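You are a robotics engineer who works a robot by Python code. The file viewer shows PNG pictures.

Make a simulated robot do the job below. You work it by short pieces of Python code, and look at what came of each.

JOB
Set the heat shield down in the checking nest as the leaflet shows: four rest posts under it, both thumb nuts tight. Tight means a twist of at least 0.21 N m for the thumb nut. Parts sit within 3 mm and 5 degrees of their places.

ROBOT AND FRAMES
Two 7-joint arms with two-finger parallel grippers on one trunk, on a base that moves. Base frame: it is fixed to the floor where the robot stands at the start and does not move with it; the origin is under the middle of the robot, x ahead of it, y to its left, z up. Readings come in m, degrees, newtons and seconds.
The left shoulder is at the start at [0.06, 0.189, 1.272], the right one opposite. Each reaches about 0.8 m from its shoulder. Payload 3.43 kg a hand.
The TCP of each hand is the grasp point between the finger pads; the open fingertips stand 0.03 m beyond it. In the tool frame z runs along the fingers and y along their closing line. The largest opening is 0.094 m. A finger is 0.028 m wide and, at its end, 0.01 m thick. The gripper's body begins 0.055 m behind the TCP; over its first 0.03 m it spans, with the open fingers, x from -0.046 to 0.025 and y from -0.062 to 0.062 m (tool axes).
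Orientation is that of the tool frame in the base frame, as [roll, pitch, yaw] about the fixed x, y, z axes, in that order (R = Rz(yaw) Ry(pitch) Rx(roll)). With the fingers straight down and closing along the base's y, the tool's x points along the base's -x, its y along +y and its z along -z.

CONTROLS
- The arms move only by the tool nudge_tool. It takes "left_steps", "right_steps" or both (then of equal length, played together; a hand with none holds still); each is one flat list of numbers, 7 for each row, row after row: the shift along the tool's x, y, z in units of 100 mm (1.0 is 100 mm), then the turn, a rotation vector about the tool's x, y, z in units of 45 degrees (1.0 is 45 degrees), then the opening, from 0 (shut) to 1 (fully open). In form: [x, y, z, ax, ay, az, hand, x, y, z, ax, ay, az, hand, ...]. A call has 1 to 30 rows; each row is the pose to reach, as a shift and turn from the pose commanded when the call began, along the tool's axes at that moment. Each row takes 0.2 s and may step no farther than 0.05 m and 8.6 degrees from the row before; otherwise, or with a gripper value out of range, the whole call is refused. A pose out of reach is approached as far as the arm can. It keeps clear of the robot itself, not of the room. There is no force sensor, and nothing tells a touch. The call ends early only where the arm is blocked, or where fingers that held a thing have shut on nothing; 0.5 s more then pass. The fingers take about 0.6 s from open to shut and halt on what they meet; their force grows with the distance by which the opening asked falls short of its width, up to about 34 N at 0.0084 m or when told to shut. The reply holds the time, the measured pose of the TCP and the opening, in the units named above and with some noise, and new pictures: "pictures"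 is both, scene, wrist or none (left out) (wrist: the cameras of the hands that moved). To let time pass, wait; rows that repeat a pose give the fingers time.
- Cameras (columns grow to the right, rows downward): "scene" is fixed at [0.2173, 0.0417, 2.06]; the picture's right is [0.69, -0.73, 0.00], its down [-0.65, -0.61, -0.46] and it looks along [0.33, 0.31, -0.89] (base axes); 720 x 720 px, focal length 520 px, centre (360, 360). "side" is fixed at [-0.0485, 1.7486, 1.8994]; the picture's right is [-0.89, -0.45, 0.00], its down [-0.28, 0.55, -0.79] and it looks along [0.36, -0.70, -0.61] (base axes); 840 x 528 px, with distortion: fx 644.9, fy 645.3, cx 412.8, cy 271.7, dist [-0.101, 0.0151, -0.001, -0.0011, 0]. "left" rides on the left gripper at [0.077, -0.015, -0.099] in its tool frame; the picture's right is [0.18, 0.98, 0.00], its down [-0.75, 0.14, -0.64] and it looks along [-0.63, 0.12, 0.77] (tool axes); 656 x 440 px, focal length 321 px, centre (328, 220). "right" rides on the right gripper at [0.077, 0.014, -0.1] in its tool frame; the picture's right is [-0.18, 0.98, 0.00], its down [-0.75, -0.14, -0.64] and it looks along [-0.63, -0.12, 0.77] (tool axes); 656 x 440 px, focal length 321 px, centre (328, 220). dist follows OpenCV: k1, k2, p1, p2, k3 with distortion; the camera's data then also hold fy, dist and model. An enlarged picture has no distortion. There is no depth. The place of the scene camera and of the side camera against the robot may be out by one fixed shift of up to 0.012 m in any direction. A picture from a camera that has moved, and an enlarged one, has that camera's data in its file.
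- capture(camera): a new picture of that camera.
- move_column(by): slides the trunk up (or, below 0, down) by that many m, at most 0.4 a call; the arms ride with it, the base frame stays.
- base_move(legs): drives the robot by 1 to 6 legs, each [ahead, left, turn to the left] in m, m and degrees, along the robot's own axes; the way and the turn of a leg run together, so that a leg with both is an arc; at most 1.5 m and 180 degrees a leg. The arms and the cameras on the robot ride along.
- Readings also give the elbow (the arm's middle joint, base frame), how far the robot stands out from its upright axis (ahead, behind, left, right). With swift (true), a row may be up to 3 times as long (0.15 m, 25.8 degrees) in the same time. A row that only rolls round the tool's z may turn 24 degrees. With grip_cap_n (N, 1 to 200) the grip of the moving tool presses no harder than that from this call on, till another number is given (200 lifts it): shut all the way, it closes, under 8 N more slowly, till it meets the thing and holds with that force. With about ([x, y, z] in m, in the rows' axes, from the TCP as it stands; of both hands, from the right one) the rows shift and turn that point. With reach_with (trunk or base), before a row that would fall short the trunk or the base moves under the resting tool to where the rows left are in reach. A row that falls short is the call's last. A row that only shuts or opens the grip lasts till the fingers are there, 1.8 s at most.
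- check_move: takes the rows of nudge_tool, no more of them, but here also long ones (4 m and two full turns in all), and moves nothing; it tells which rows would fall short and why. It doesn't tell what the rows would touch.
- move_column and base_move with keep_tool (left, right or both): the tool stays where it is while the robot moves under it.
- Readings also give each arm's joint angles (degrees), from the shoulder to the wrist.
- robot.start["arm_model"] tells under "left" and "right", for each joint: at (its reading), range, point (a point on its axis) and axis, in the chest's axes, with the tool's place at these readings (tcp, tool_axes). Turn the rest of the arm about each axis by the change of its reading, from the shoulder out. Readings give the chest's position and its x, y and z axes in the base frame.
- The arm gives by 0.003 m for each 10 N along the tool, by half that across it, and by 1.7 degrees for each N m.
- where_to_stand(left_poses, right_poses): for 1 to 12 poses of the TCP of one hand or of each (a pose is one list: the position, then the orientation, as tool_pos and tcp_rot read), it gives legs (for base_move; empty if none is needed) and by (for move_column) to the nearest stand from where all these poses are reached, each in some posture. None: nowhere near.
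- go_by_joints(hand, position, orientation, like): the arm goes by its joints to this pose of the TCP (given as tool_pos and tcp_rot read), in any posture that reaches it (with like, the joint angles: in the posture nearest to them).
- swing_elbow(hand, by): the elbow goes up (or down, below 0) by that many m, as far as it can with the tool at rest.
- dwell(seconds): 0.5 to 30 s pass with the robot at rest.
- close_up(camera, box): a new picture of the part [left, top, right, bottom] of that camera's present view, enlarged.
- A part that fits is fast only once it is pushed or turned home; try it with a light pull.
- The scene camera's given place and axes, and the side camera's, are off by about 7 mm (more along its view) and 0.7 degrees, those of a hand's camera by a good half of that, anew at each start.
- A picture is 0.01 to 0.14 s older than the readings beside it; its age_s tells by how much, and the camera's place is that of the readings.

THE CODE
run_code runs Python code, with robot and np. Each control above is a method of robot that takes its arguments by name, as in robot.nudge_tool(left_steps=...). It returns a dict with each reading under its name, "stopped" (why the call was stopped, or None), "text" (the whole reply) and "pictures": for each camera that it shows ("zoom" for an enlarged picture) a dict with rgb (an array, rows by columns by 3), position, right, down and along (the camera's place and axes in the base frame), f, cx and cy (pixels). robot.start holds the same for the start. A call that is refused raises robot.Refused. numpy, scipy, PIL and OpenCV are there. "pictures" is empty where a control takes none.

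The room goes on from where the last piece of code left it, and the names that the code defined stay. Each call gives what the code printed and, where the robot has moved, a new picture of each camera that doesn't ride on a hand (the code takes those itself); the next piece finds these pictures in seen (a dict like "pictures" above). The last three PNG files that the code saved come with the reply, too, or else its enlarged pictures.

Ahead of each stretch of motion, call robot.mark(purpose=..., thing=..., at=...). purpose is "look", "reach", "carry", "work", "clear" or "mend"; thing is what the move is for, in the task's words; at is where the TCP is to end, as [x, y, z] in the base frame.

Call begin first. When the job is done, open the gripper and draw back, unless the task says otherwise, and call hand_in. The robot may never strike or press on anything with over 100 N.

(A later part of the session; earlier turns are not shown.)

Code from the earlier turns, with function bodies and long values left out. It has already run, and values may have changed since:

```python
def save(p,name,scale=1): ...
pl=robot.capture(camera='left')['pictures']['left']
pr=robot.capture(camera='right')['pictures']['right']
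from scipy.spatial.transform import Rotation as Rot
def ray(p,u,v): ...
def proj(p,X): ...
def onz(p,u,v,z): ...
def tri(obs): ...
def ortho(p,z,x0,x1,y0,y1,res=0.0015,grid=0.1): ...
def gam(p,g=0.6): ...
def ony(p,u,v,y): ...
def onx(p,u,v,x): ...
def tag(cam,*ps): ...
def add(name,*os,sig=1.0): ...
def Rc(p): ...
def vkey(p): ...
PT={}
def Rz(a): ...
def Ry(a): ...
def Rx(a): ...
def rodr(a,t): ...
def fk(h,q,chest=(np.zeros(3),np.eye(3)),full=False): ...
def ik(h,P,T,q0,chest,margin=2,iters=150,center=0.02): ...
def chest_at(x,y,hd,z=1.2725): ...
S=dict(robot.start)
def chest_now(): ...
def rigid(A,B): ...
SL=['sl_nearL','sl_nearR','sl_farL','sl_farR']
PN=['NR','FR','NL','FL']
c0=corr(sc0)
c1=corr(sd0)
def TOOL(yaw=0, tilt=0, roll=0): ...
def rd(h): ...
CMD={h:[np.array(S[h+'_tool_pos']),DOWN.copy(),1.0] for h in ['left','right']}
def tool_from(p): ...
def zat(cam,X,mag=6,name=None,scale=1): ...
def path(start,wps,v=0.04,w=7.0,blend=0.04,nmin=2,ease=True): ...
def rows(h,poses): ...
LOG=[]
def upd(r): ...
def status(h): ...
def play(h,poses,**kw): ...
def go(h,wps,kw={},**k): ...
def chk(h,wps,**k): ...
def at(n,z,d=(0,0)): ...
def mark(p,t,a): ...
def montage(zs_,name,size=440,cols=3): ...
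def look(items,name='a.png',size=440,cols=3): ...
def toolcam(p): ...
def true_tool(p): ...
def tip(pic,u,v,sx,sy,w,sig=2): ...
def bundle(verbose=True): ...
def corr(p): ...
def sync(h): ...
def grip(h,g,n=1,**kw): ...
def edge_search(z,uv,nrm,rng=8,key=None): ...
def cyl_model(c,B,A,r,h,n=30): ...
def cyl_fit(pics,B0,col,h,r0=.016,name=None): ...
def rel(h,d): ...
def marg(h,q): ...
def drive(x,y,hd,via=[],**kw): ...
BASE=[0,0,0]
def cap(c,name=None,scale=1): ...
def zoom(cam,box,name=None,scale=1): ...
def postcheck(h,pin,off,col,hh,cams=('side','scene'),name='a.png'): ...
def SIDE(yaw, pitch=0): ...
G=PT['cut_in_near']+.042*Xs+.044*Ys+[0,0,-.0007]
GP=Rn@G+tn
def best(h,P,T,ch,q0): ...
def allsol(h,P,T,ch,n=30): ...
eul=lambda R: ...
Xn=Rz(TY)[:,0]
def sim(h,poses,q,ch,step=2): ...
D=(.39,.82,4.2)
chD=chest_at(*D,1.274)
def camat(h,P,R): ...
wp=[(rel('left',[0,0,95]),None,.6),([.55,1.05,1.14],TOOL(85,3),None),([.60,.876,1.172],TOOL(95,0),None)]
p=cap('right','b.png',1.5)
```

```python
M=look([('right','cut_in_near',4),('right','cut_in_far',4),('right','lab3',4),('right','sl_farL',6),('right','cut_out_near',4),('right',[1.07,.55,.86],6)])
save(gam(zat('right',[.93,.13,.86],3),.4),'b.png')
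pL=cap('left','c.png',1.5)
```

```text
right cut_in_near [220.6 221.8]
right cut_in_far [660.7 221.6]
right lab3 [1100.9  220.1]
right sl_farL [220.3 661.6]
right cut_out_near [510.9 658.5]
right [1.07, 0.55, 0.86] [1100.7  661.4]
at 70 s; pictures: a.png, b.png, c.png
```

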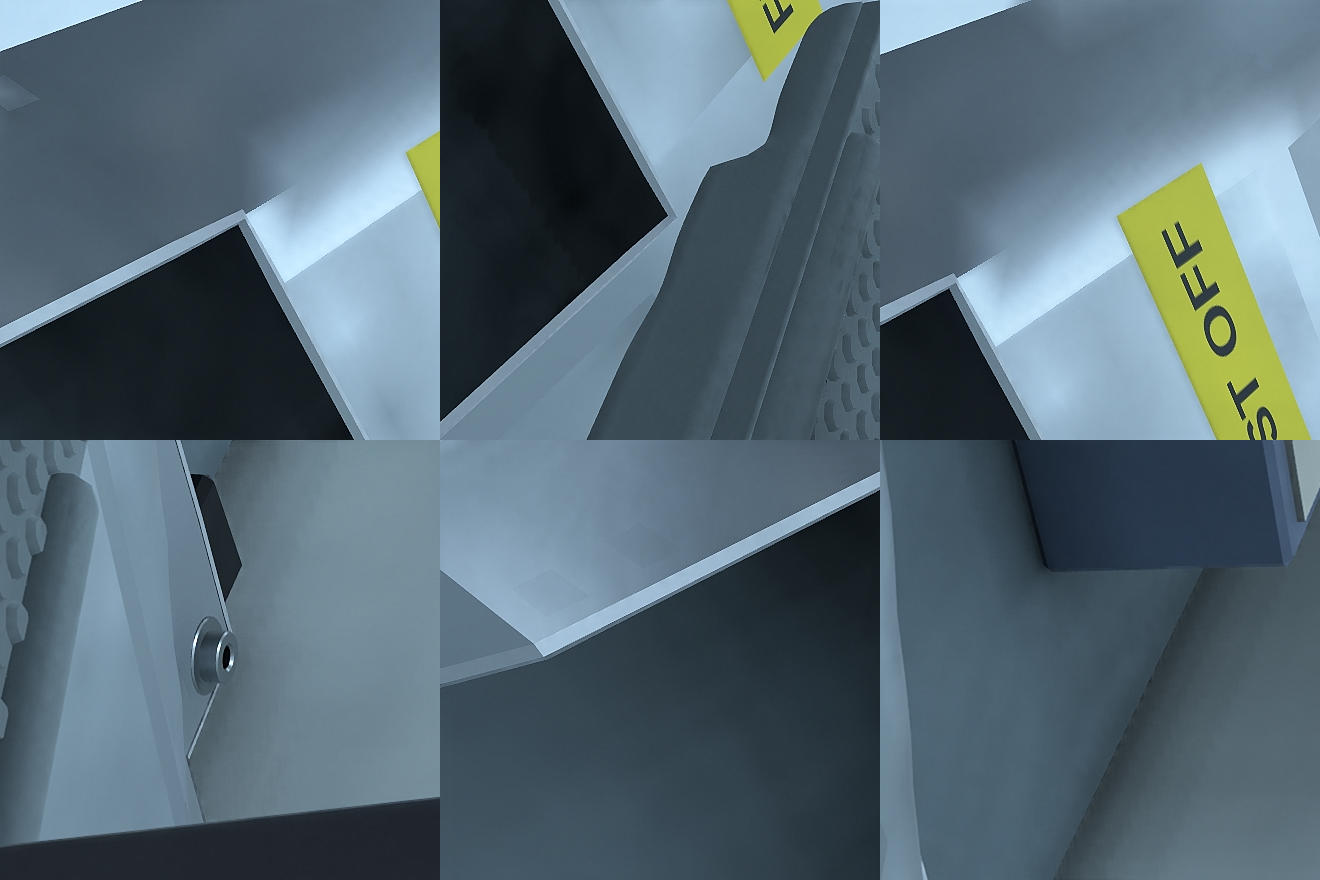

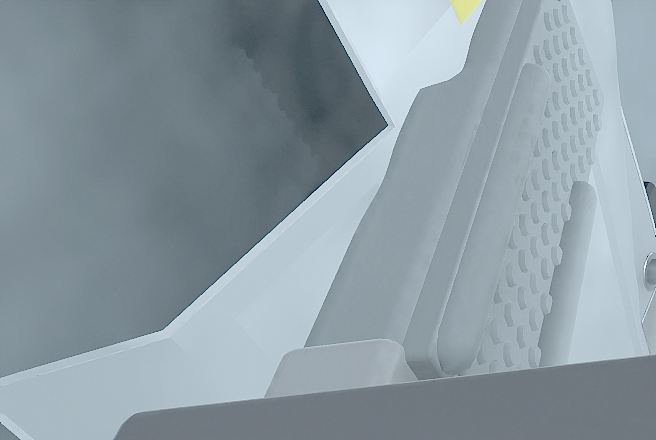

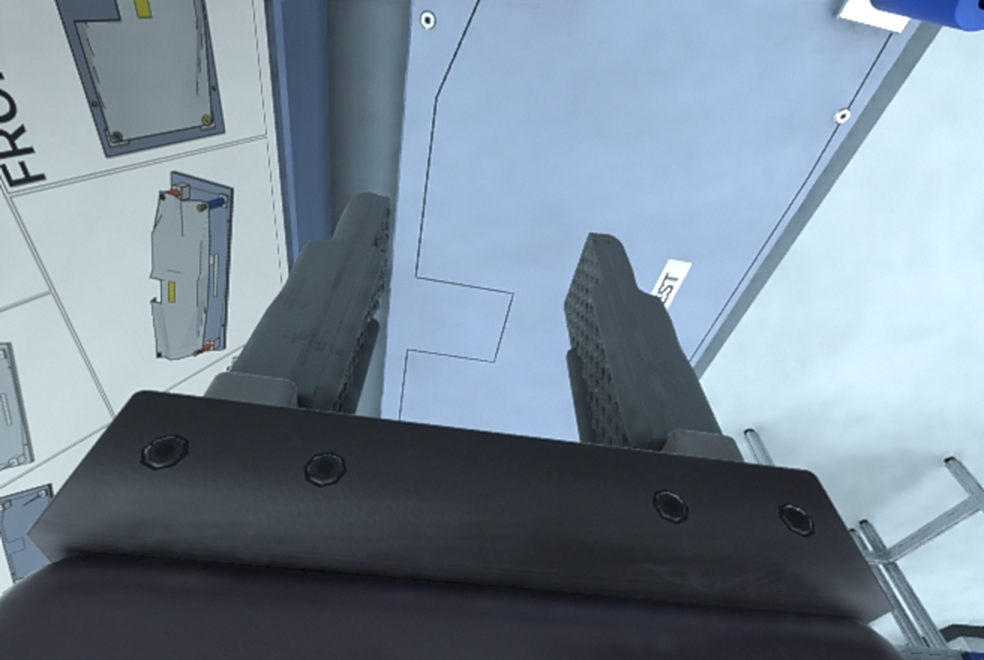

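```python
add('lab3',(M[2],1116.5,217));add('lab4',(M[2],1202,163));add('lab2',(M[1],765,81));add('sl_farL',(M[3],227.5,657))
add('cut_in_near',(M[0],239,222),sig=4);add('cut_in_far',(M[1],671,215),sig=4);add('cut_out_near',(M[4],543,655),sig=5)
add('cut_out_far',(p,200/1.5,429/1.5),sig=1.5)
for n,u,v in [('scrFR',428,20),('scrNR',843,116),('nD',416,277),('nC',513.5,293.5),('nB',494.5,361.5),('nA',407,350.5),('wC',691,262),('wD',670,260)]: add(n,(pL,u/1.5,v/1.5),sig=.6)
bundle()
for n in ['cut_in_near','cut_in_far','cut_out_near','cut_out_far','lab1','lab2','lab3','lab4']+SL: print(n,PT[n])
SY=np.degrees(np.arctan2(*(PT['cut_in_far']-PT['cut_in_near'])[[1,0]]));print(SY)
SY=4.3;Xs=Rz(SY)[:,0];Ys=Rz(SY)[:,1]
G=PT['cut_in_near']+.042*Xs+.044*Ys;G[2]=.9545;GR=SIDE(SY+90);print(G)
P,R=sync('right');print(P,np.degrees(Rot.from_matrix(R@CMD['right'][1].T).as_rotvec()))
wp=[(G-.092*Ys+[0,0,.05],GR,.45),(G-.088*Ys,GR,.45)]
chk('right',wp+[(G,None,None)])
print([ (LOG[i][0],np.degrees(Rot.from_matrix(LOG[i][4]@LOG[i][2].T).as_rotvec()).round(2)) for i in range(len(LOG)) if LOG[i][0]=='right'])
```

```text
rms 0.44 tool rms 0.55 [ 0.0138  0.0294  0.0008  0.0241  0.0217  0.0396 -0.0643] view rms [0.8  0.66 0.75 0.49 0.44 0.37]
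scene [ 0.2 -5.5 10.4] [-0.05  0.25  0.85] | side [-0.1 -4.  -8.4] [-0.01 -0.07 -0.04] | left [ 2.7 -0.1  2.8] [-0.1  -0.17 -0.18] | right [ 2.1 -3.9 -5.5] [-0.04 -0.26 -0.27]
stands [[0.0, 0.0, 0.0], [0.19, -0.34, -0.02], [-0.46, 0.11, -0.09]]
cut_in_near [0.749  0.0787 0.9551]
cut_in_far [0.8477 0.0863 0.9553]
cut_out_near [0.7544 0.0014 0.9396]
cut_out_far [0.8528 0.0091 0.9397]
lab1 [0.8377 0.161  0.9557]
lab2 [0.8396 0.1304 0.9563]
lab3 [0.7504 0.1234 0.9561]
lab4 [0.7479 0.1548 0.9564]
sl_nearL [0.4344 0.2442 0.9095]
sl_nearR [0.4511 0.0119 0.9095]
sl_farL [1.1004 0.2787 0.9095]
sl_farR [1.118  0.0234 0.9095]
4.405032765820462
[0.7876 0.1257 0.9545]
[0.7809 0.0022 1.1005] [ 0.0568  0.0895 -0.2817]
9 every row is in reach
[('right', array([-0.03,  0.01,  0.08])), ('right', array([-0.22,  0.07,  0.32])), ('right', array([-0.29, -0.15,  0.13])), ('right', array([-0.01,  0.39,  0.3 ])), ('right', array([-0.07,  0.25,  0.27])), ('right', array([-0.03,  0.15,  0.23])), ('right', array([-0.1 ,  0.13,  0.21])), ('right', array([-0.08,  0.08,  0.25])), ('right', array([ 0.11,  0.1 , -0.21]))]
at 70 s; pictures: scene, side
```

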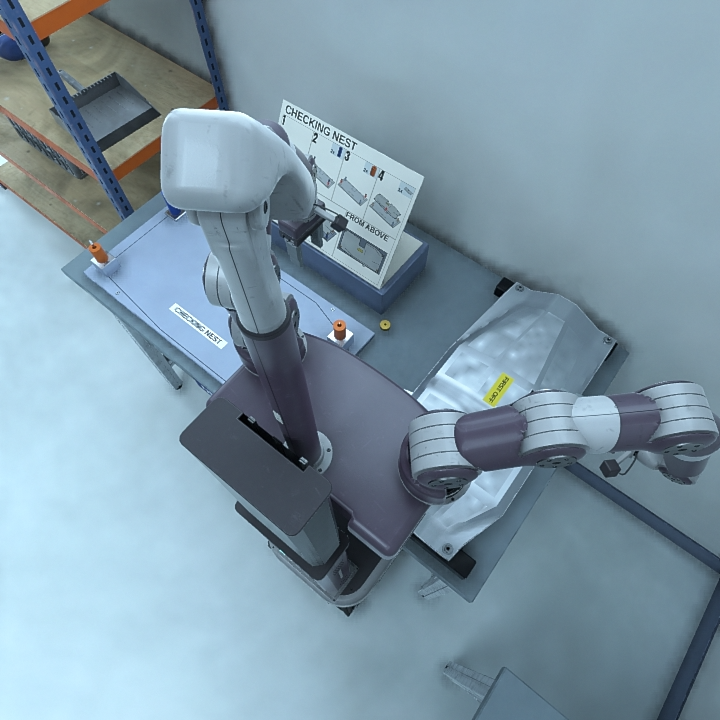

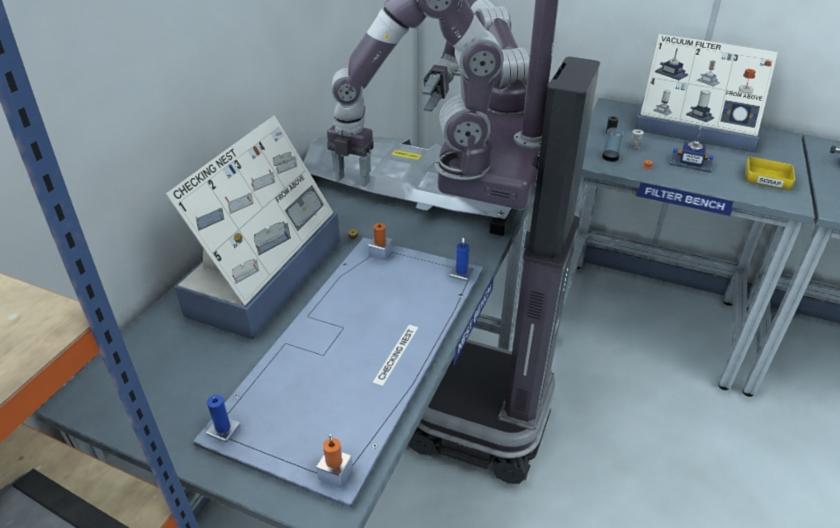

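```python
r=go('right',wp,v=0.035,blend=0.02)
p=cap('right','b.png',1.5);P,R=true_tool(p);print((P-wp[-1][0])*1e3)
M=look([('side',P,6),('scene',P,4),('right',PT['cut_in_far'],2)])
save(gam(p,.5),'b.png',1.5)
```

```text
right t 72.1 P [0.7954 0.0386 0.9549] P-cmd mm [1.2 0.6 0.4] rot [-0.01  0.4  -0.25] | read-P [-0.8  0.8 -0.9] [-0.21 -0.11 -0.14] w 0.0435 q [46.3, 95.1, 6.2, 59.5, -134.2, -103.5, 103.9] chest z 1.2779
[-0.1547 -0.0301  0.358 ]
side [0.7941 0.0379 0.9549] [220.  220.8]
scene [0.7941 0.0379 0.9549] [660.8 220.4]
right [0.8477 0.0863 0.9553] [1100.7  219.2]
at 72 s; pictures: scene, side, a.png, b.png
```

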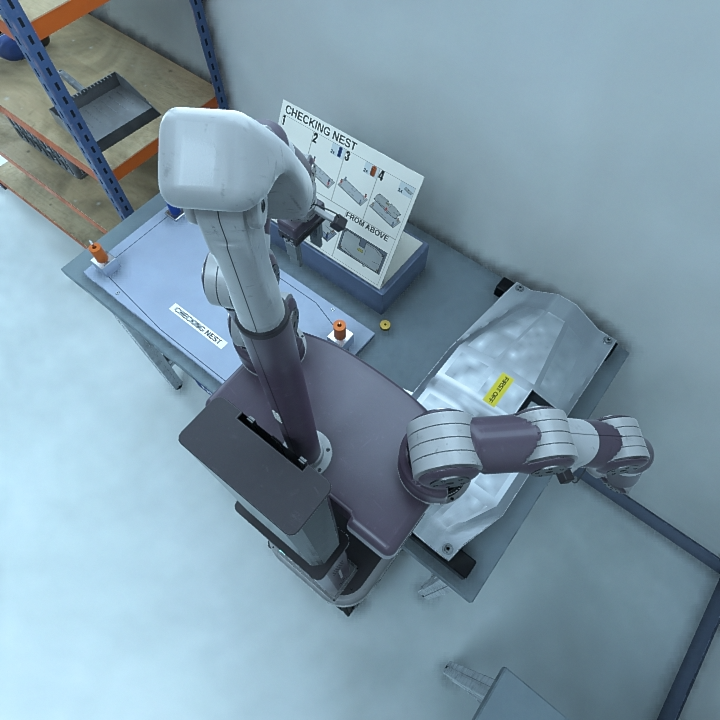

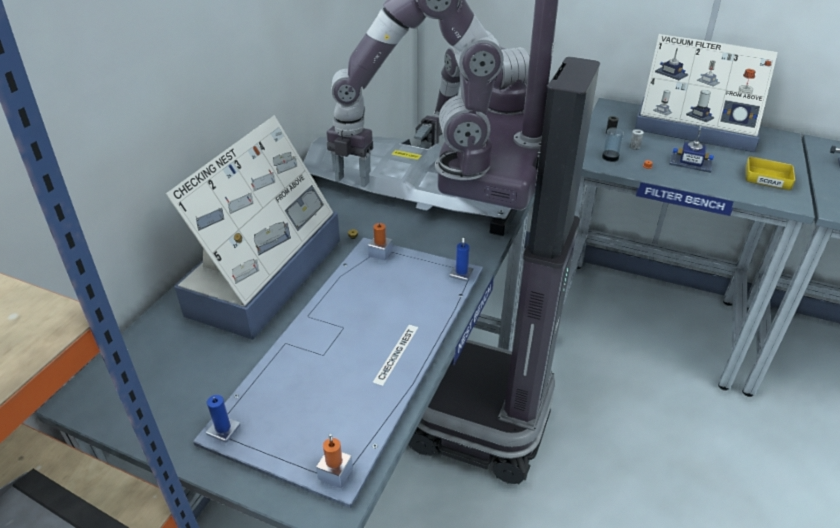

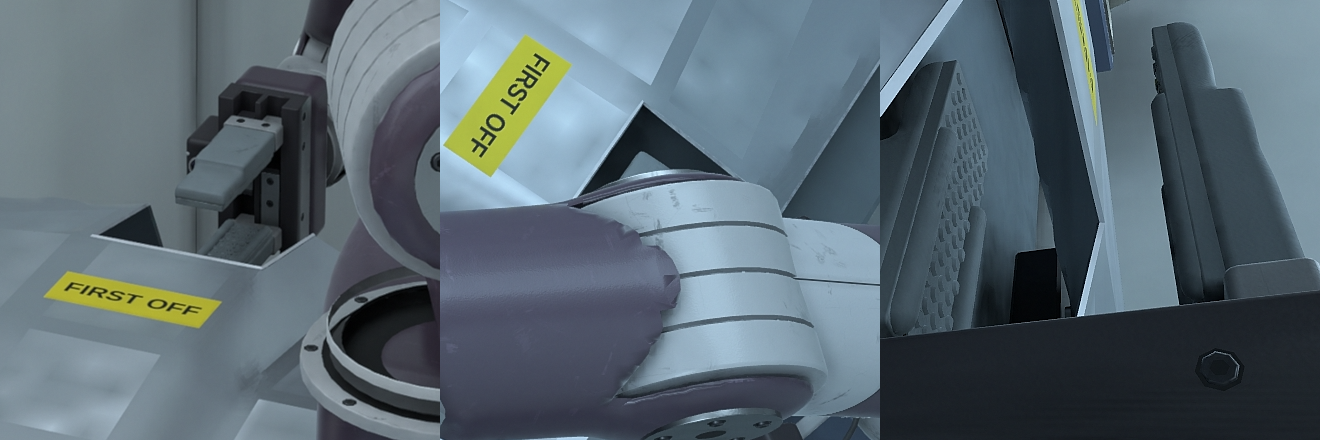

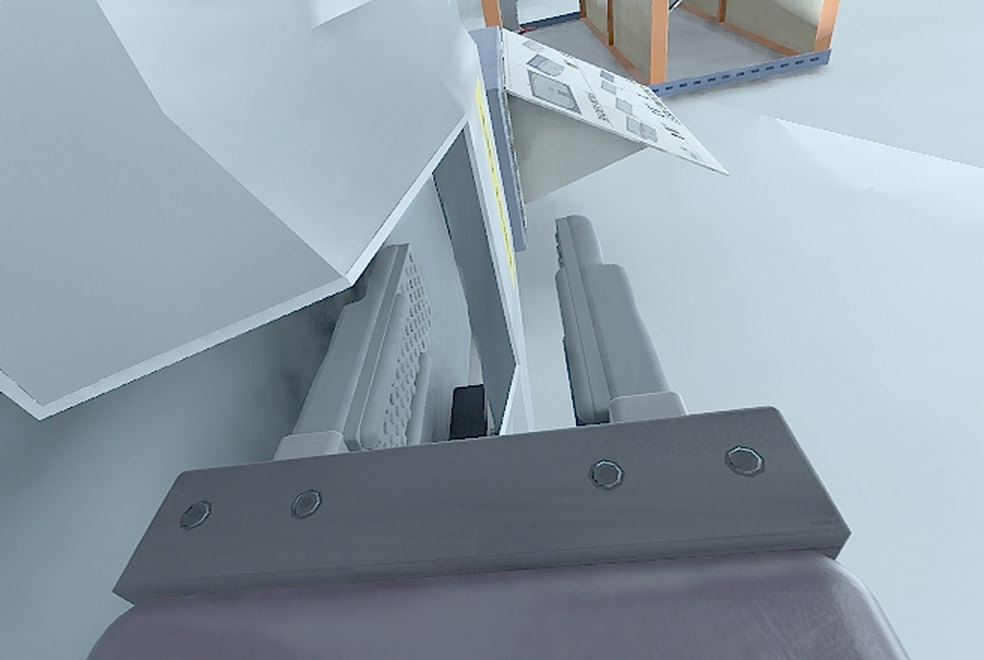

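```python
print('dark spot',onz(corr(p),352/1.5,292/1.5,.855))
save(gam(zoom('right',[200,160,310,234]),.4),'c.png')
add('cut_in_far',(M[2],1101,222),sig=3)
GRc=Rot.from_rotvec(np.radians([0,-.3,.3])).as_matrix()@GR
r=go('right',[(G,GRc,None)],v=0.02)
p=cap('right');P,R=true_tool(p);print((P-G)*1e3,np.degrees(Rot.from_matrix(R@GR.T).as_rotvec()))
M=look([('side','cut_in_far',6),('scene','sl_farR',6),('scene','sl_nearR',6)])
save(gam(p,.6),'b.png',1.5)
```

```text
dark spot [0.8524 0.1788 0.855 ]
right t 73.8 P [0.7884 0.126  0.9564] P-cmd mm [0.8 0.3 1.9] rot [-0.11  0.01 -0.1 ] | read-P [ 0.1  0.3 -2.3] [ 0.04 -0.12 -0.1 ] w 0.0435 q [36.6, 87.3, 14.0, 72.3, -126.4, -93.6, 94.7] chest z 1.2779
[-0.3883 -0.3478  1.8976] [-0.1131 -0.2876  0.1099]
side cut_in_far [220.6 220.6]
scene sl_farR [660.6 221. ]
scene sl_nearR [1100.1  220. ]
at 74 s; pictures: scene, side, c.png, a.png, b.png
```

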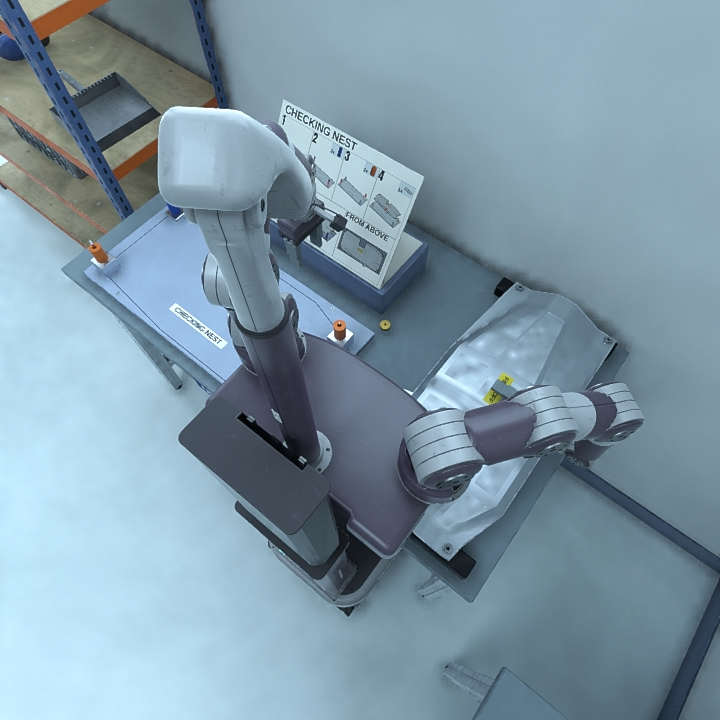

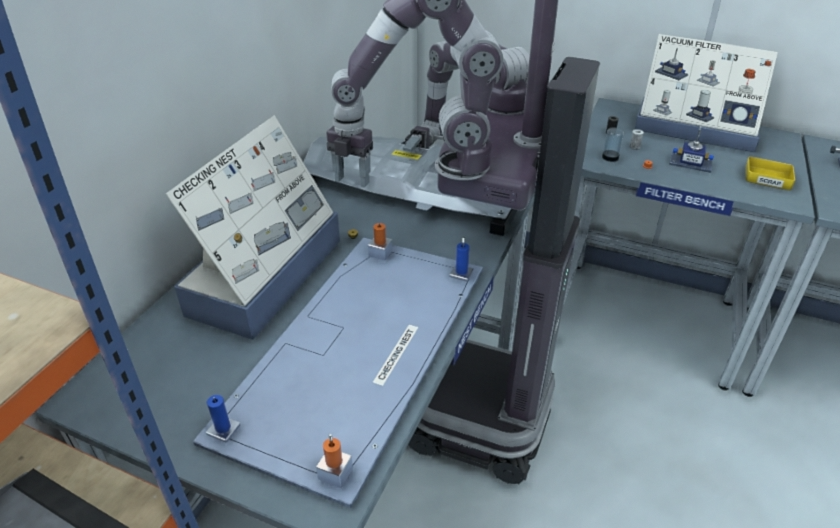

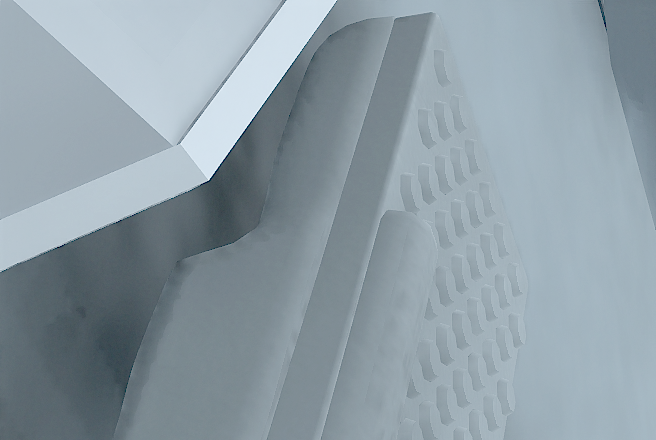

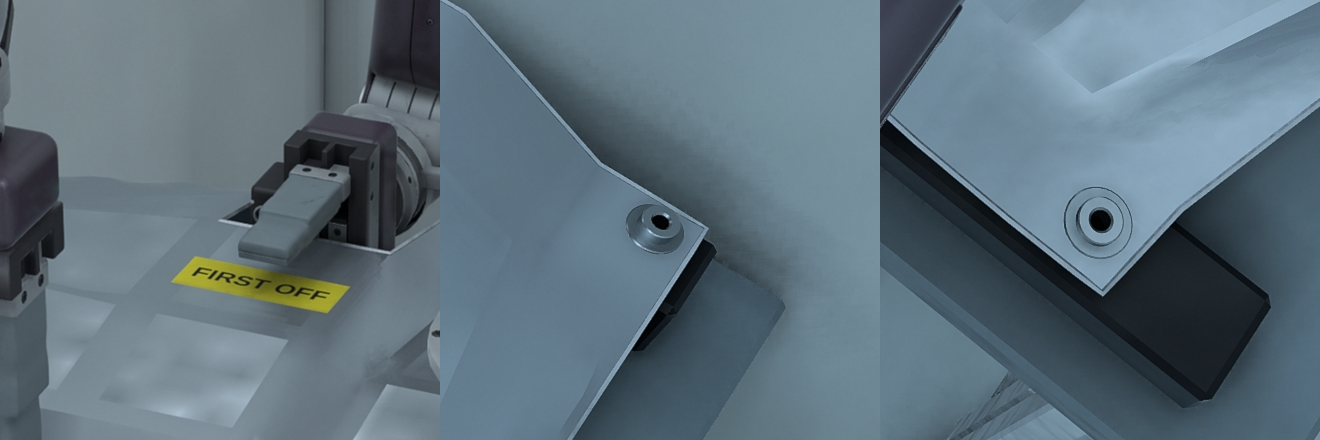

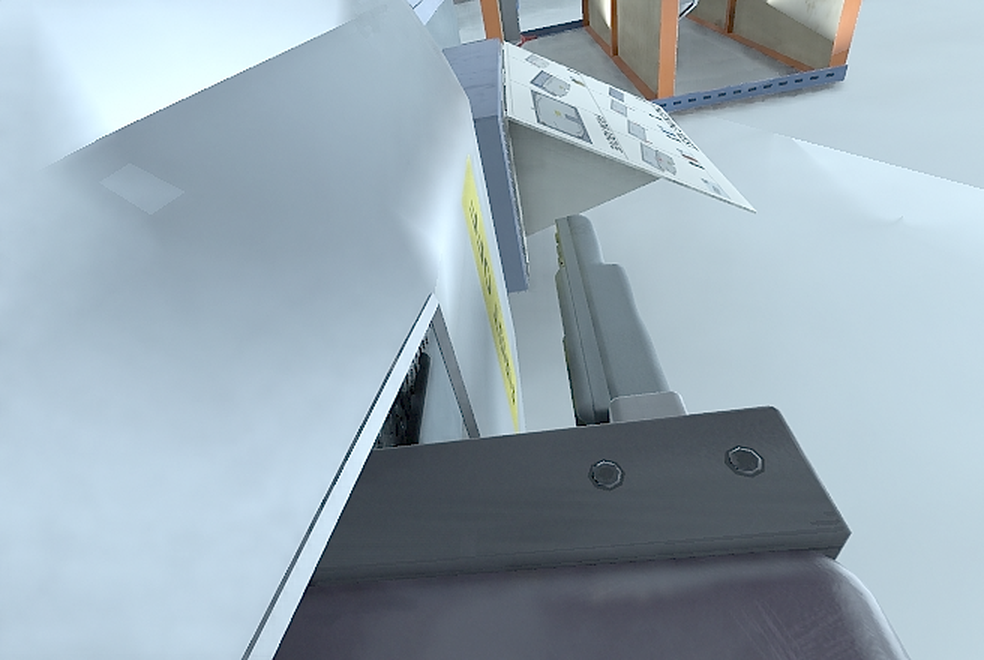

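```python
grip('right',0.0,grip_cap_n=200)
p=cap('right');P,R=true_tool(p);print((P-G)*1e3,np.degrees(Rot.from_matrix(R@GR.T).as_rotvec()))
M=look([('scene','sl_farL',6),('scene','sl_farR',6),('scene','sl_nearR',6)],'c.png',size=300)
SH0={n:PT[n].copy() for n in PT if n.startswith(('sl_','lab','cut_','tab_','crown','corner'))}
GT=(P.copy(),R.copy())
mark('carry','heat shield',GP)
r=go('right',[(rel('right',[0,0,30]),None,None)],v=0.012)
p=cap('right','b.png',1.5);P,R=true_tool(p)
def shpred(n,P,R): return P+R@GT[1].T@(SH0[n]-GT[0])
M=look([(c,shpred(n,P,R),6) for c,n in [('scene','sl_farL'),('scene','sl_farR'),('scene','sl_nearR'),('side','sl_farR'),('side','lab1'),('side','tab_tip_far')]])
```

```text
right t 74.6 P [0.7887 0.1259 0.9563] P-cmd mm [1.  0.2 1.8] rot [-0.    0.27 -0.09] | read-P [ 0.1  0.3 -2.4] [ 0.11 -0.06 -0.01] w 0.0068 q [36.6, 87.5, 13.9, 72.2, -126.4, -93.8, 95.0] chest z 1.2779
[-0.1675 -0.4104  1.7935] [-0.0036 -0.0334  0.1194]
scene sl_farL [150.6 150.2]
scene sl_farR [450.6 151. ]
scene sl_nearR [750.1 150. ]
right t 75.9 P [0.7888 0.1268 0.9853] P-cmd mm [1.2 1.1 0.8] rot [-0.22  0.05 -0.26] | read-P [-0.4 -0.8 -2. ] [-0.16 -0.08  0.06] w 0.0068 q [36.7, 80.8, 15.4, 78.2, -126.6, -93.0, 94.1] chest z 1.276
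scene [1.1012 0.2784 0.9391] [220.7 221. ]
scene [1.118  0.023  0.9401] [660.9 220.9]
scene [0.4511 0.0136 0.9377] [1100.5  220.6]
side [1.118  0.023  0.9401] [220.6 660.4]
side [0.838  0.1617 0.9847] [660.8 660.4]
side [0.6679 0.3263 0.9261] [1100.9  660.7]
at 76 s; pictures: scene, side, c.png, b.png, a.png
```

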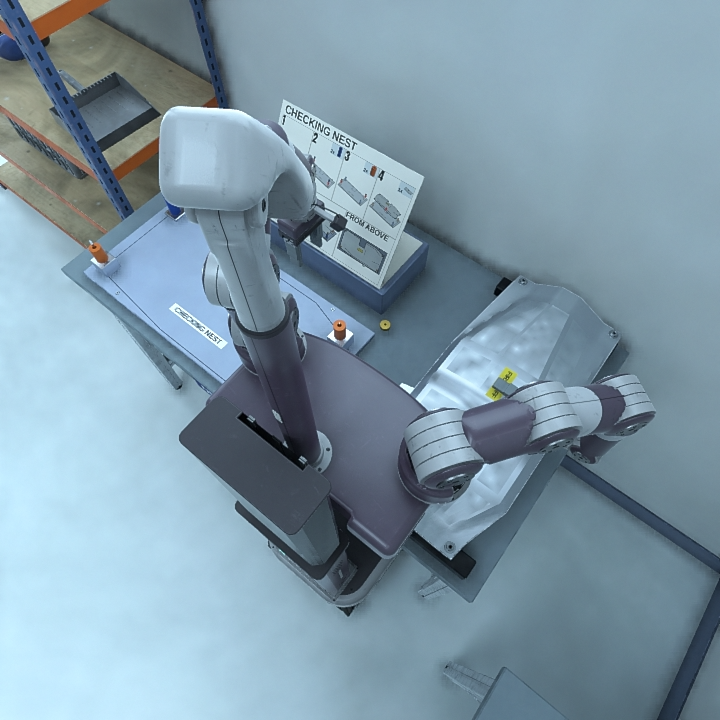

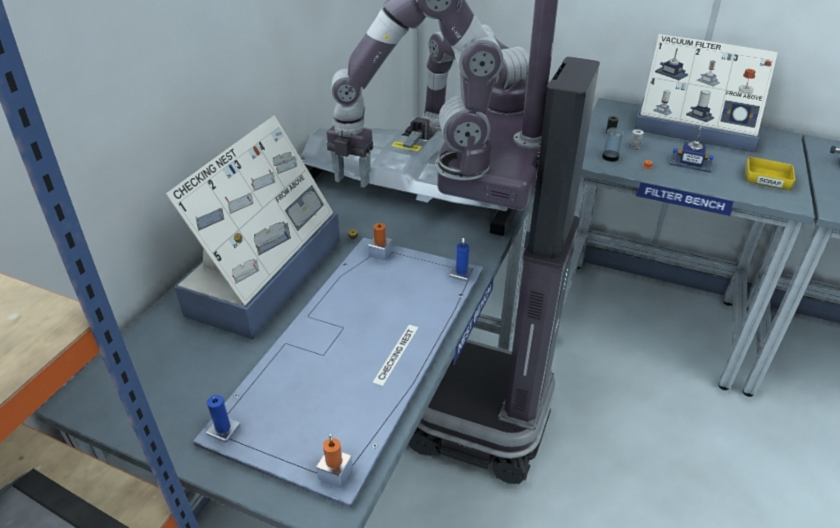

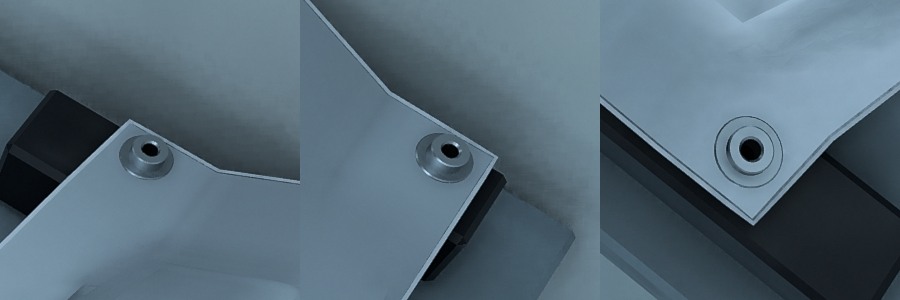

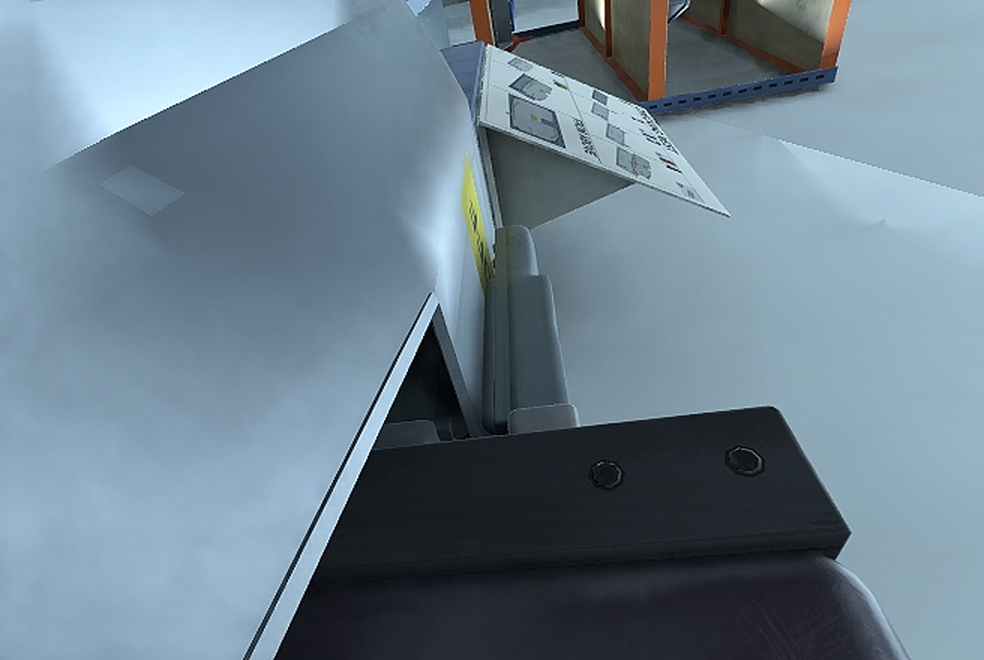

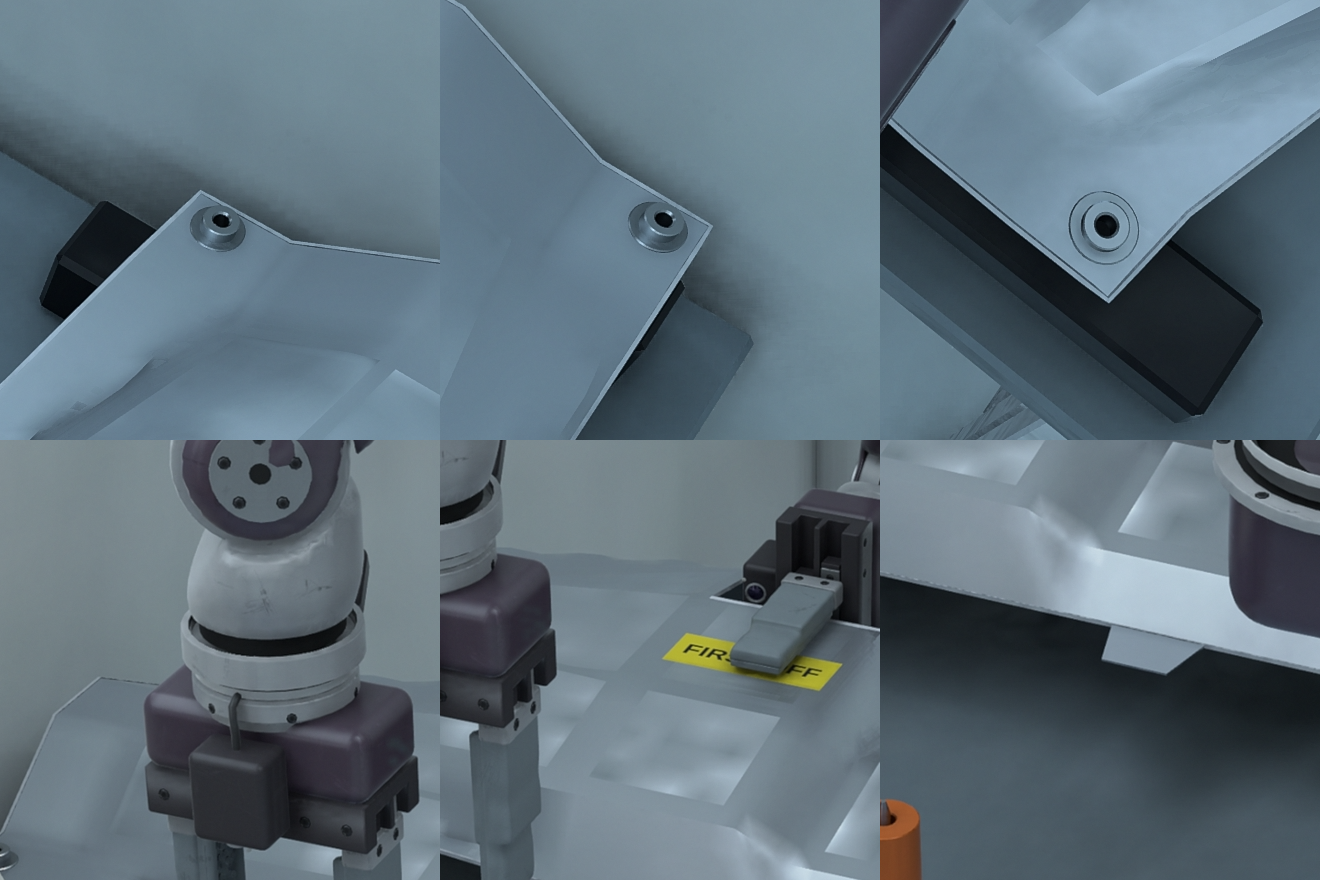

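```python
Rn,tn=rigid([SH0[s] for s in SL],[np.r_[PT[p_+'tip'][:2],0.972] for p_ in PN])
print([((Rn@SH0[s]+tn-PT[p_+'tip'])*1e3).round(1) for s,p_ in zip(SL,PN)])
GP=Rn@GT[0]+tn;GPR=Rn@GT[1];print(GP)
corn=np.array([[.414,.265],[.60,.29],[.634,.324],[.668,.326],[.83,.308],[1.115,.30],[1.138,.0],[.86,-.018],[.59,-.04],[.433,-.008]])
out=np.vstack([np.linspace(a,b,12) for a,b in zip(corn,np.roll(corn,-1,0))]);out=np.c_[out,np.full(len(out),.892)]
OUT=(out-GT[0])@GT[1]
a_,b_=np.meshgrid(np.linspace(0,1,30),np.linspace(0,1,30));BLf=np.array([.787,.947,.954]);BRf=np.array([.819,.529,.954]);TRf=np.array([.967,.539,1.213])
LEAF=BRf+a_.reshape(-1,1)*(BLf-BRf)+b_.reshape(-1,1)*(TRf-BRf)
from scipy.spatial import cKDTree
LT=cKDTree(LEAF)
def clear(P,R,base):
    X=P+OUT@R.T;Xb=(X-[base[0],base[1],0])@Rz(base[2])
    col=np.hypot(np.maximum(Xb[:,0]+.10,0),np.maximum(np.abs(Xb[:,1])-.09,0)).min()
    wall=((np.array([1.165,-.0375,0])-X)@Xn).min()
    return 'leaf %.3f wrist-leaf %.3f column %.3f wall %.3f zmin %.3f'%(LT.query(X)[0].min(),LT.query(P-.205*R[:,2])[0],col,wall,X[:,2].min())
D=(.385,.82,4.2)
dq=Rz(BASE[2]-D[2]);PC=np.array([BASE[0],BASE[1],0])+dq@(np.r_[GP[:2],1.066]-[D[0],D[1],0]);RC=dq@Rn@CMD['right'][1];print(PC)
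R0=CMD['right'][1]
wp=[([.76,.115,1.066],Rz(6)@R0,None),([.67,.15,1.066],Rz(55)@R0,None),(PC,RC,None)]
ps=path(CMD['right'],wp,v=0.025,w=4.5)
for x in ps[::2]: print(x[0].round(3),clear(x[0],x[1],BASE))
chk('right',wp,v=0.025,w=4.5)
q=sim('right',ps,S['right_joint angles'],chest_now(),5)
for s_ in np.linspace(0,1,6):
    b=np.array(BASE)*(1-s_)+np.array(D)*s_;Q=Rz(b[2]-BASE[2]);print(clear(np.r_[b[:2],0]+Q@(PC-np.r_[BASE[:2],0]),Q@RC,b))
```

```text
[array([  0.3,   0.5, -10.2]), array([-0.3,  0.4,  7.9]), array([  0.3,  -0.2, -10.1]), array([-0.4, -0.7,  7.9])]
[0.5586 0.8684 1.0188]
[0.5869 0.3508 1.066 ]
[0.786 0.125 0.99 ] leaf 0.221 wrist-leaf 0.610 column 0.094 wall 0.024 zmin 0.924
[0.772 0.12  1.029] leaf 0.224 wrist-leaf 0.616 column 0.072 wall 0.031 zmin 0.963
[0.757 0.118 1.059] leaf 0.215 wrist-leaf 0.617 column 0.045 wall 0.036 zmin 0.993
[0.741 0.122 1.066] leaf 0.183 wrist-leaf 0.604 column 0.056 wall 0.042 zmin 1.000
[0.725 0.129 1.066] leaf 0.134 wrist-leaf 0.584 column 0.092 wall 0.054 zmin 1.000
[0.709 0.135 1.066] leaf 0.076 wrist-leaf 0.560 column 0.119 wall 0.075 zmin 1.000
[0.693 0.141 1.066] leaf 0.047 wrist-leaf 0.533 column 0.126 wall 0.104 zmin 1.000
[0.677 0.149 1.066] leaf 0.067 wrist-leaf 0.500 column 0.115 wall 0.141 zmin 1.000
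[0.66  0.175 1.066] leaf 0.060 wrist-leaf 0.449 column 0.106 wall 0.184 zmin 1.000
[0.642 0.218 1.066] leaf 0.022 wrist-leaf 0.381 column 0.089 wall 0.232 zmin 1.000
[0.624 0.262 1.066] leaf 0.009 wrist-leaf 0.312 column 0.076 wall 0.285 zmin 1.000
[0.605 0.306 1.066] leaf 0.058 wrist-leaf 0.243 column 0.069 wall 0.342 zmin 1.000
[0.589 0.345 1.066] leaf 0.103 wrist-leaf 0.188 column 0.067 wall 0.395 zmin 1.000
26 every row is in reach
0 [0.786 0.125 0.99 ] [  37.   79.   16.   80. -127.  -93.   94.] 0.0
5 [0.749 0.119 1.065] [  36.   66.   16.   92. -138.  -95.   94.] 0.0
10 [0.709 0.135 1.066] [  27.   66.   15.   92. -151.  -96.   93.] 0.0
15 [0.669 0.16  1.066] [  14.   65.   15.   95. -159.  -94.   91.] 0.0
20 [0.624 0.262 1.066] [ -13.   65.   16.   97. -152.  -92.   91.] 0.0
25 [0.587 0.351 1.066] [ -35.   69.   11.   90. -145.  -98.   96.] 0.0
leaf 0.109 wrist-leaf 0.181 column 0.068 wall 0.395 zmin 1.000
leaf 0.107 wrist-leaf 0.103 column 0.068 wall 0.393 zmin 1.000
leaf 0.103 wrist-leaf 0.087 column 0.068 wall 0.392 zmin 1.000
leaf 0.100 wrist-leaf 0.085 column 0.068 wall 0.390 zmin 1.000
leaf 0.097 wrist-leaf 0.083 column 0.068 wall 0.389 zmin 1.000
leaf 0.096 wrist-leaf 0.081 column 0.068 wall 0.388 zmin 1.000
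at 76 s; pictures: scene, side
```

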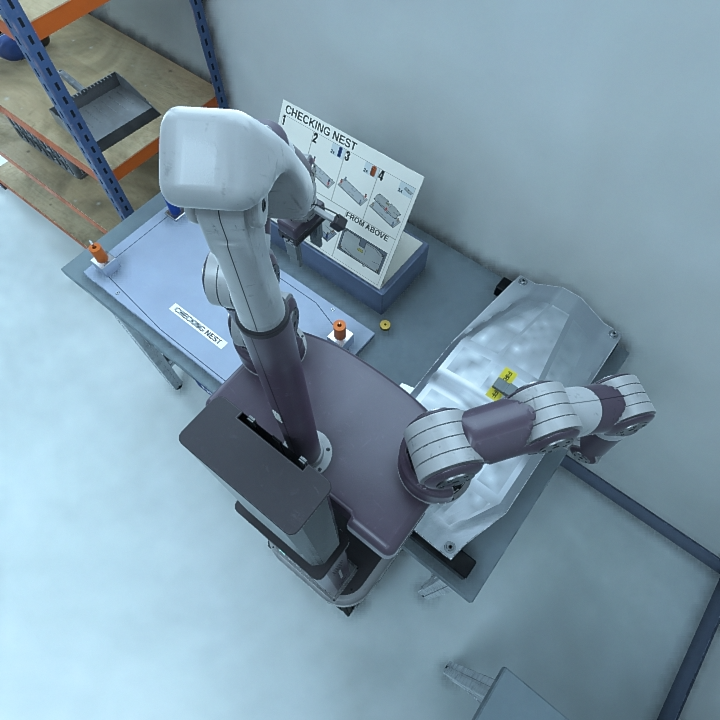

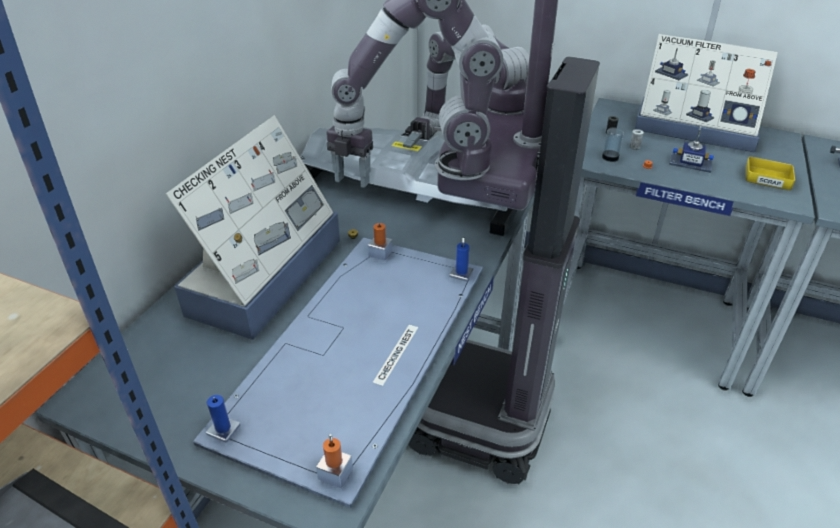

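```python
wp=[([.765,.11,1.066],Rz(7)@R0,None),([.69,.115,1.066],Rz(30)@R0,None),([.625,.16,1.066],Rz(55)@R0,None),([.595,.235,1.066],Rz(74)@R0,None),(PC,RC,None)]
ps=path(CMD['right'],wp,v=0.025,w=4.5)
for x in ps[::2]: print(x[0].round(3),clear(x[0],x[1],BASE))
chk('right',wp,v=0.025,w=4.5)
q=sim('right',ps,S['right_joint angles'],chest_now(),3)
```

```text
[0.786 0.125 0.99 ] leaf 0.221 wrist-leaf 0.610 column 0.094 wall 0.024 zmin 0.924
[0.774 0.117 1.031] leaf 0.226 wrist-leaf 0.619 column 0.072 wall 0.027 zmin 0.965
[0.755 0.112 1.061] leaf 0.217 wrist-leaf 0.621 column 0.045 wall 0.036 zmin 0.995
[0.728 0.112 1.066] leaf 0.180 wrist-leaf 0.611 column 0.072 wall 0.054 zmin 1.000
[0.699 0.116 1.066] leaf 0.121 wrist-leaf 0.593 column 0.100 wall 0.082 zmin 1.000
[0.673 0.127 1.066] leaf 0.069 wrist-leaf 0.563 column 0.110 wall 0.115 zmin 1.000
[0.65  0.143 1.066] leaf 0.079 wrist-leaf 0.525 column 0.084 wall 0.155 zmin 1.000
[0.628 0.163 1.066] leaf 0.084 wrist-leaf 0.479 column 0.073 wall 0.201 zmin 1.000
[0.612 0.193 1.066] leaf 0.060 wrist-leaf 0.421 column 0.063 wall 0.249 zmin 1.000
[0.599 0.231 1.066] leaf 0.020 wrist-leaf 0.356 column 0.055 wall 0.298 zmin 1.000
[0.592 0.276 1.066] leaf 0.057 wrist-leaf 0.285 column 0.053 wall 0.341 zmin 1.000
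[0.589 0.326 1.066] leaf 0.092 wrist-leaf 0.214 column 0.061 wall 0.382 zmin 1.000
[0.587 0.351 1.066] leaf 0.109 wrist-leaf 0.181 column 0.068 wall 0.395 zmin 1.000
25 every row is in reach
0 [0.786 0.125 0.99 ] [  37.   79.   16.   80. -127.  -93.   94.] 0.0
3 [0.766 0.113 1.05 ] [  38.   69.   16.   88. -134.  -95.   95.] 0.0
6 [0.728 0.112 1.066] [  36.   66.   16.   92. -144.  -95.   94.] 0.0
9 [0.686 0.12  1.066] [  32.   64.   17.   95. -154.  -93.   91.] 0.0
12 [0.65  0.143 1.066] [  23.   63.   19.   99. -159.  -89.   89.] 0.0
15 [0.619 0.177 1.066] [  10.   62.   20.  103. -159.  -86.   88.] 0.0
18 [0.599 0.231 1.066] [  -8.   62.   20.  103. -155.  -86.   88.] 0.0
21 [0.59  0.301 1.066] [ -25.   65.   16.   97. -148.  -92.   91.] 0.0
24 [0.587 0.351 1.066] [ -35.   69.   12.   89. -145.  -98.   96.] 0.0
at 76 s; pictures: scene, side
```

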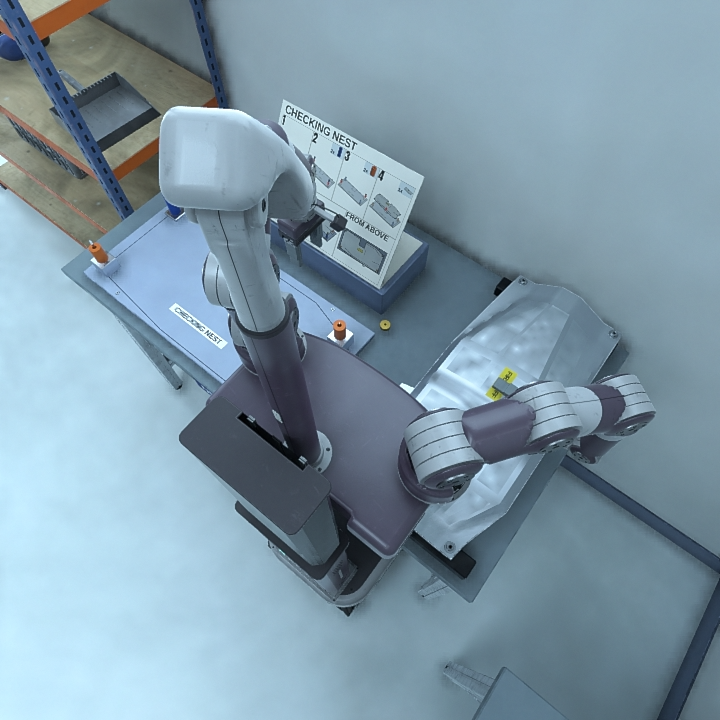

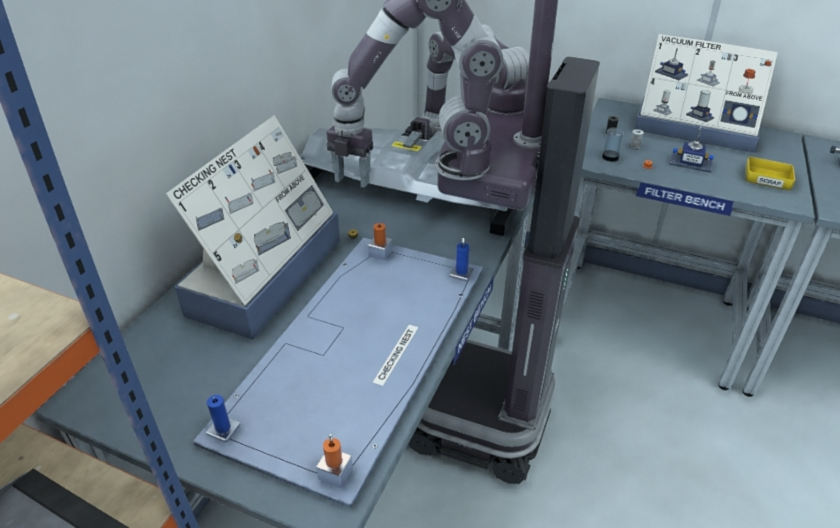

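```python
wp=[([.77,.11,1.066],Rz(7)@R0,None),([.69,.115,1.075],Rz(30)@R0,None),([.625,.155,1.075],Rz(55)@R0,None),([.592,.205,1.075],Rz(72)@R0,None),([.585,.255,1.075],Rz(83)@R0,None),(PC,RC,None)]
ps=path(CMD['right'],wp,v=0.025,w=4.5,blend=.025)
for x in ps[3:]: print(x[0].round(3),clear(x[0],x[1],BASE))
chk('right',wp,v=0.025,w=4.5,blend=.025)
q=sim('right',ps,S['right_joint angles'],chest_now(),3)
```

```text
[0.772 0.113 1.052] leaf 0.227 wrist-leaf 0.623 column 0.064 wall 0.026 zmin 0.986
[0.762 0.111 1.065] leaf 0.220 wrist-leaf 0.623 column 0.051 wall 0.030 zmin 0.999
[0.748 0.111 1.069] leaf 0.205 wrist-leaf 0.619 column 0.052 wall 0.039 zmin 1.002
[0.732 0.112 1.07 ] leaf 0.184 wrist-leaf 0.613 column 0.070 wall 0.050 zmin 1.004
[0.717 0.113 1.072] leaf 0.158 wrist-leaf 0.605 column 0.086 wall 0.063 zmin 1.006
[0.702 0.114 1.074] leaf 0.128 wrist-leaf 0.597 column 0.099 wall 0.078 zmin 1.008
[0.689 0.118 1.075] leaf 0.099 wrist-leaf 0.586 column 0.107 wall 0.094 zmin 1.009
[0.677 0.123 1.075] leaf 0.076 wrist-leaf 0.571 column 0.112 wall 0.110 zmin 1.009
[0.665 0.13  1.075] leaf 0.069 wrist-leaf 0.553 column 0.100 wall 0.128 zmin 1.009
[0.654 0.137 1.075] leaf 0.080 wrist-leaf 0.535 column 0.089 wall 0.147 zmin 1.009
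[0.643 0.144 1.075] leaf 0.090 wrist-leaf 0.517 column 0.081 wall 0.169 zmin 1.009
[0.632 0.152 1.075] leaf 0.093 wrist-leaf 0.497 column 0.078 wall 0.192 zmin 1.009
[0.622 0.161 1.075] leaf 0.091 wrist-leaf 0.475 column 0.073 wall 0.216 zmin 1.009
[0.613 0.173 1.075] leaf 0.082 wrist-leaf 0.449 column 0.069 wall 0.240 zmin 1.009
[0.604 0.186 1.075] leaf 0.068 wrist-leaf 0.423 column 0.065 wall 0.265 zmin 1.009
[0.597 0.2   1.075] leaf 0.047 wrist-leaf 0.396 column 0.061 wall 0.292 zmin 1.009
[0.591 0.216 1.075] leaf 0.042 wrist-leaf 0.365 column 0.058 wall 0.317 zmin 1.009
[0.588 0.235 1.075] leaf 0.062 wrist-leaf 0.332 column 0.057 wall 0.342 zmin 1.009
[0.586 0.256 1.074] leaf 0.079 wrist-leaf 0.299 column 0.057 wall 0.362 zmin 1.008
[0.585 0.279 1.073] leaf 0.090 wrist-leaf 0.268 column 0.057 wall 0.375 zmin 1.007
[0.586 0.303 1.071] leaf 0.097 wrist-leaf 0.239 column 0.058 wall 0.384 zmin 1.004
[0.586 0.327 1.068] leaf 0.103 wrist-leaf 0.209 column 0.062 wall 0.393 zmin 1.002
[0.587 0.345 1.067] leaf 0.108 wrist-leaf 0.188 column 0.066 wall 0.397 zmin 1.001
[0.587 0.351 1.066] leaf 0.109 wrist-leaf 0.181 column 0.068 wall 0.395 zmin 1.000
27 right hand would fall short: row 17, 18, 19, 20, 21, 22, 23 (row 17: the arm would meet the robot's body; short by 0.006 m and 2.0 degrees; another posture of the arm reaches the last pose; with reach_with the robot looks for a place from which the rows are in reach)
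0 [0.786 0.125 0.99 ] [  37.   79.   15.   80. -127.  -93.   94.] 0.0
3 [0.772 0.113 1.052] [  37.   69.   15.   88. -133.  -95.   95.] 0.0
6 [0.732 0.112 1.07 ] [  36.   65.   15.   92. -143.  -96.   94.] 0.0
9 [0.689 0.118 1.075] [  32.   63.   17.   96. -153.  -94.   92.] 0.0
12 [0.654 0.137 1.075] [  25.   62.   18.  100. -159.  -90.   90.] 0.0
15 [0.622 0.161 1.075] [  14.   60.   20.  104. -161.  -86.   89.] 0.0
18 [0.597 0.2   1.075] [  -1.   60.   21.  105. -159.  -84.   88.] 0.0
21 [0.586 0.256 1.074] [ -18.   61.   19.  102. -154.  -88.   89.] 0.0
24 [0.586 0.327 1.068] [ -32.   66.   14.   93. -147.  -95.   93.] 0.0
26 [0.587 0.351 1.066] [ -35.   69.   11.   89. -145.  -98.   96.] 0.0
at 76 s; pictures: scene, side
```

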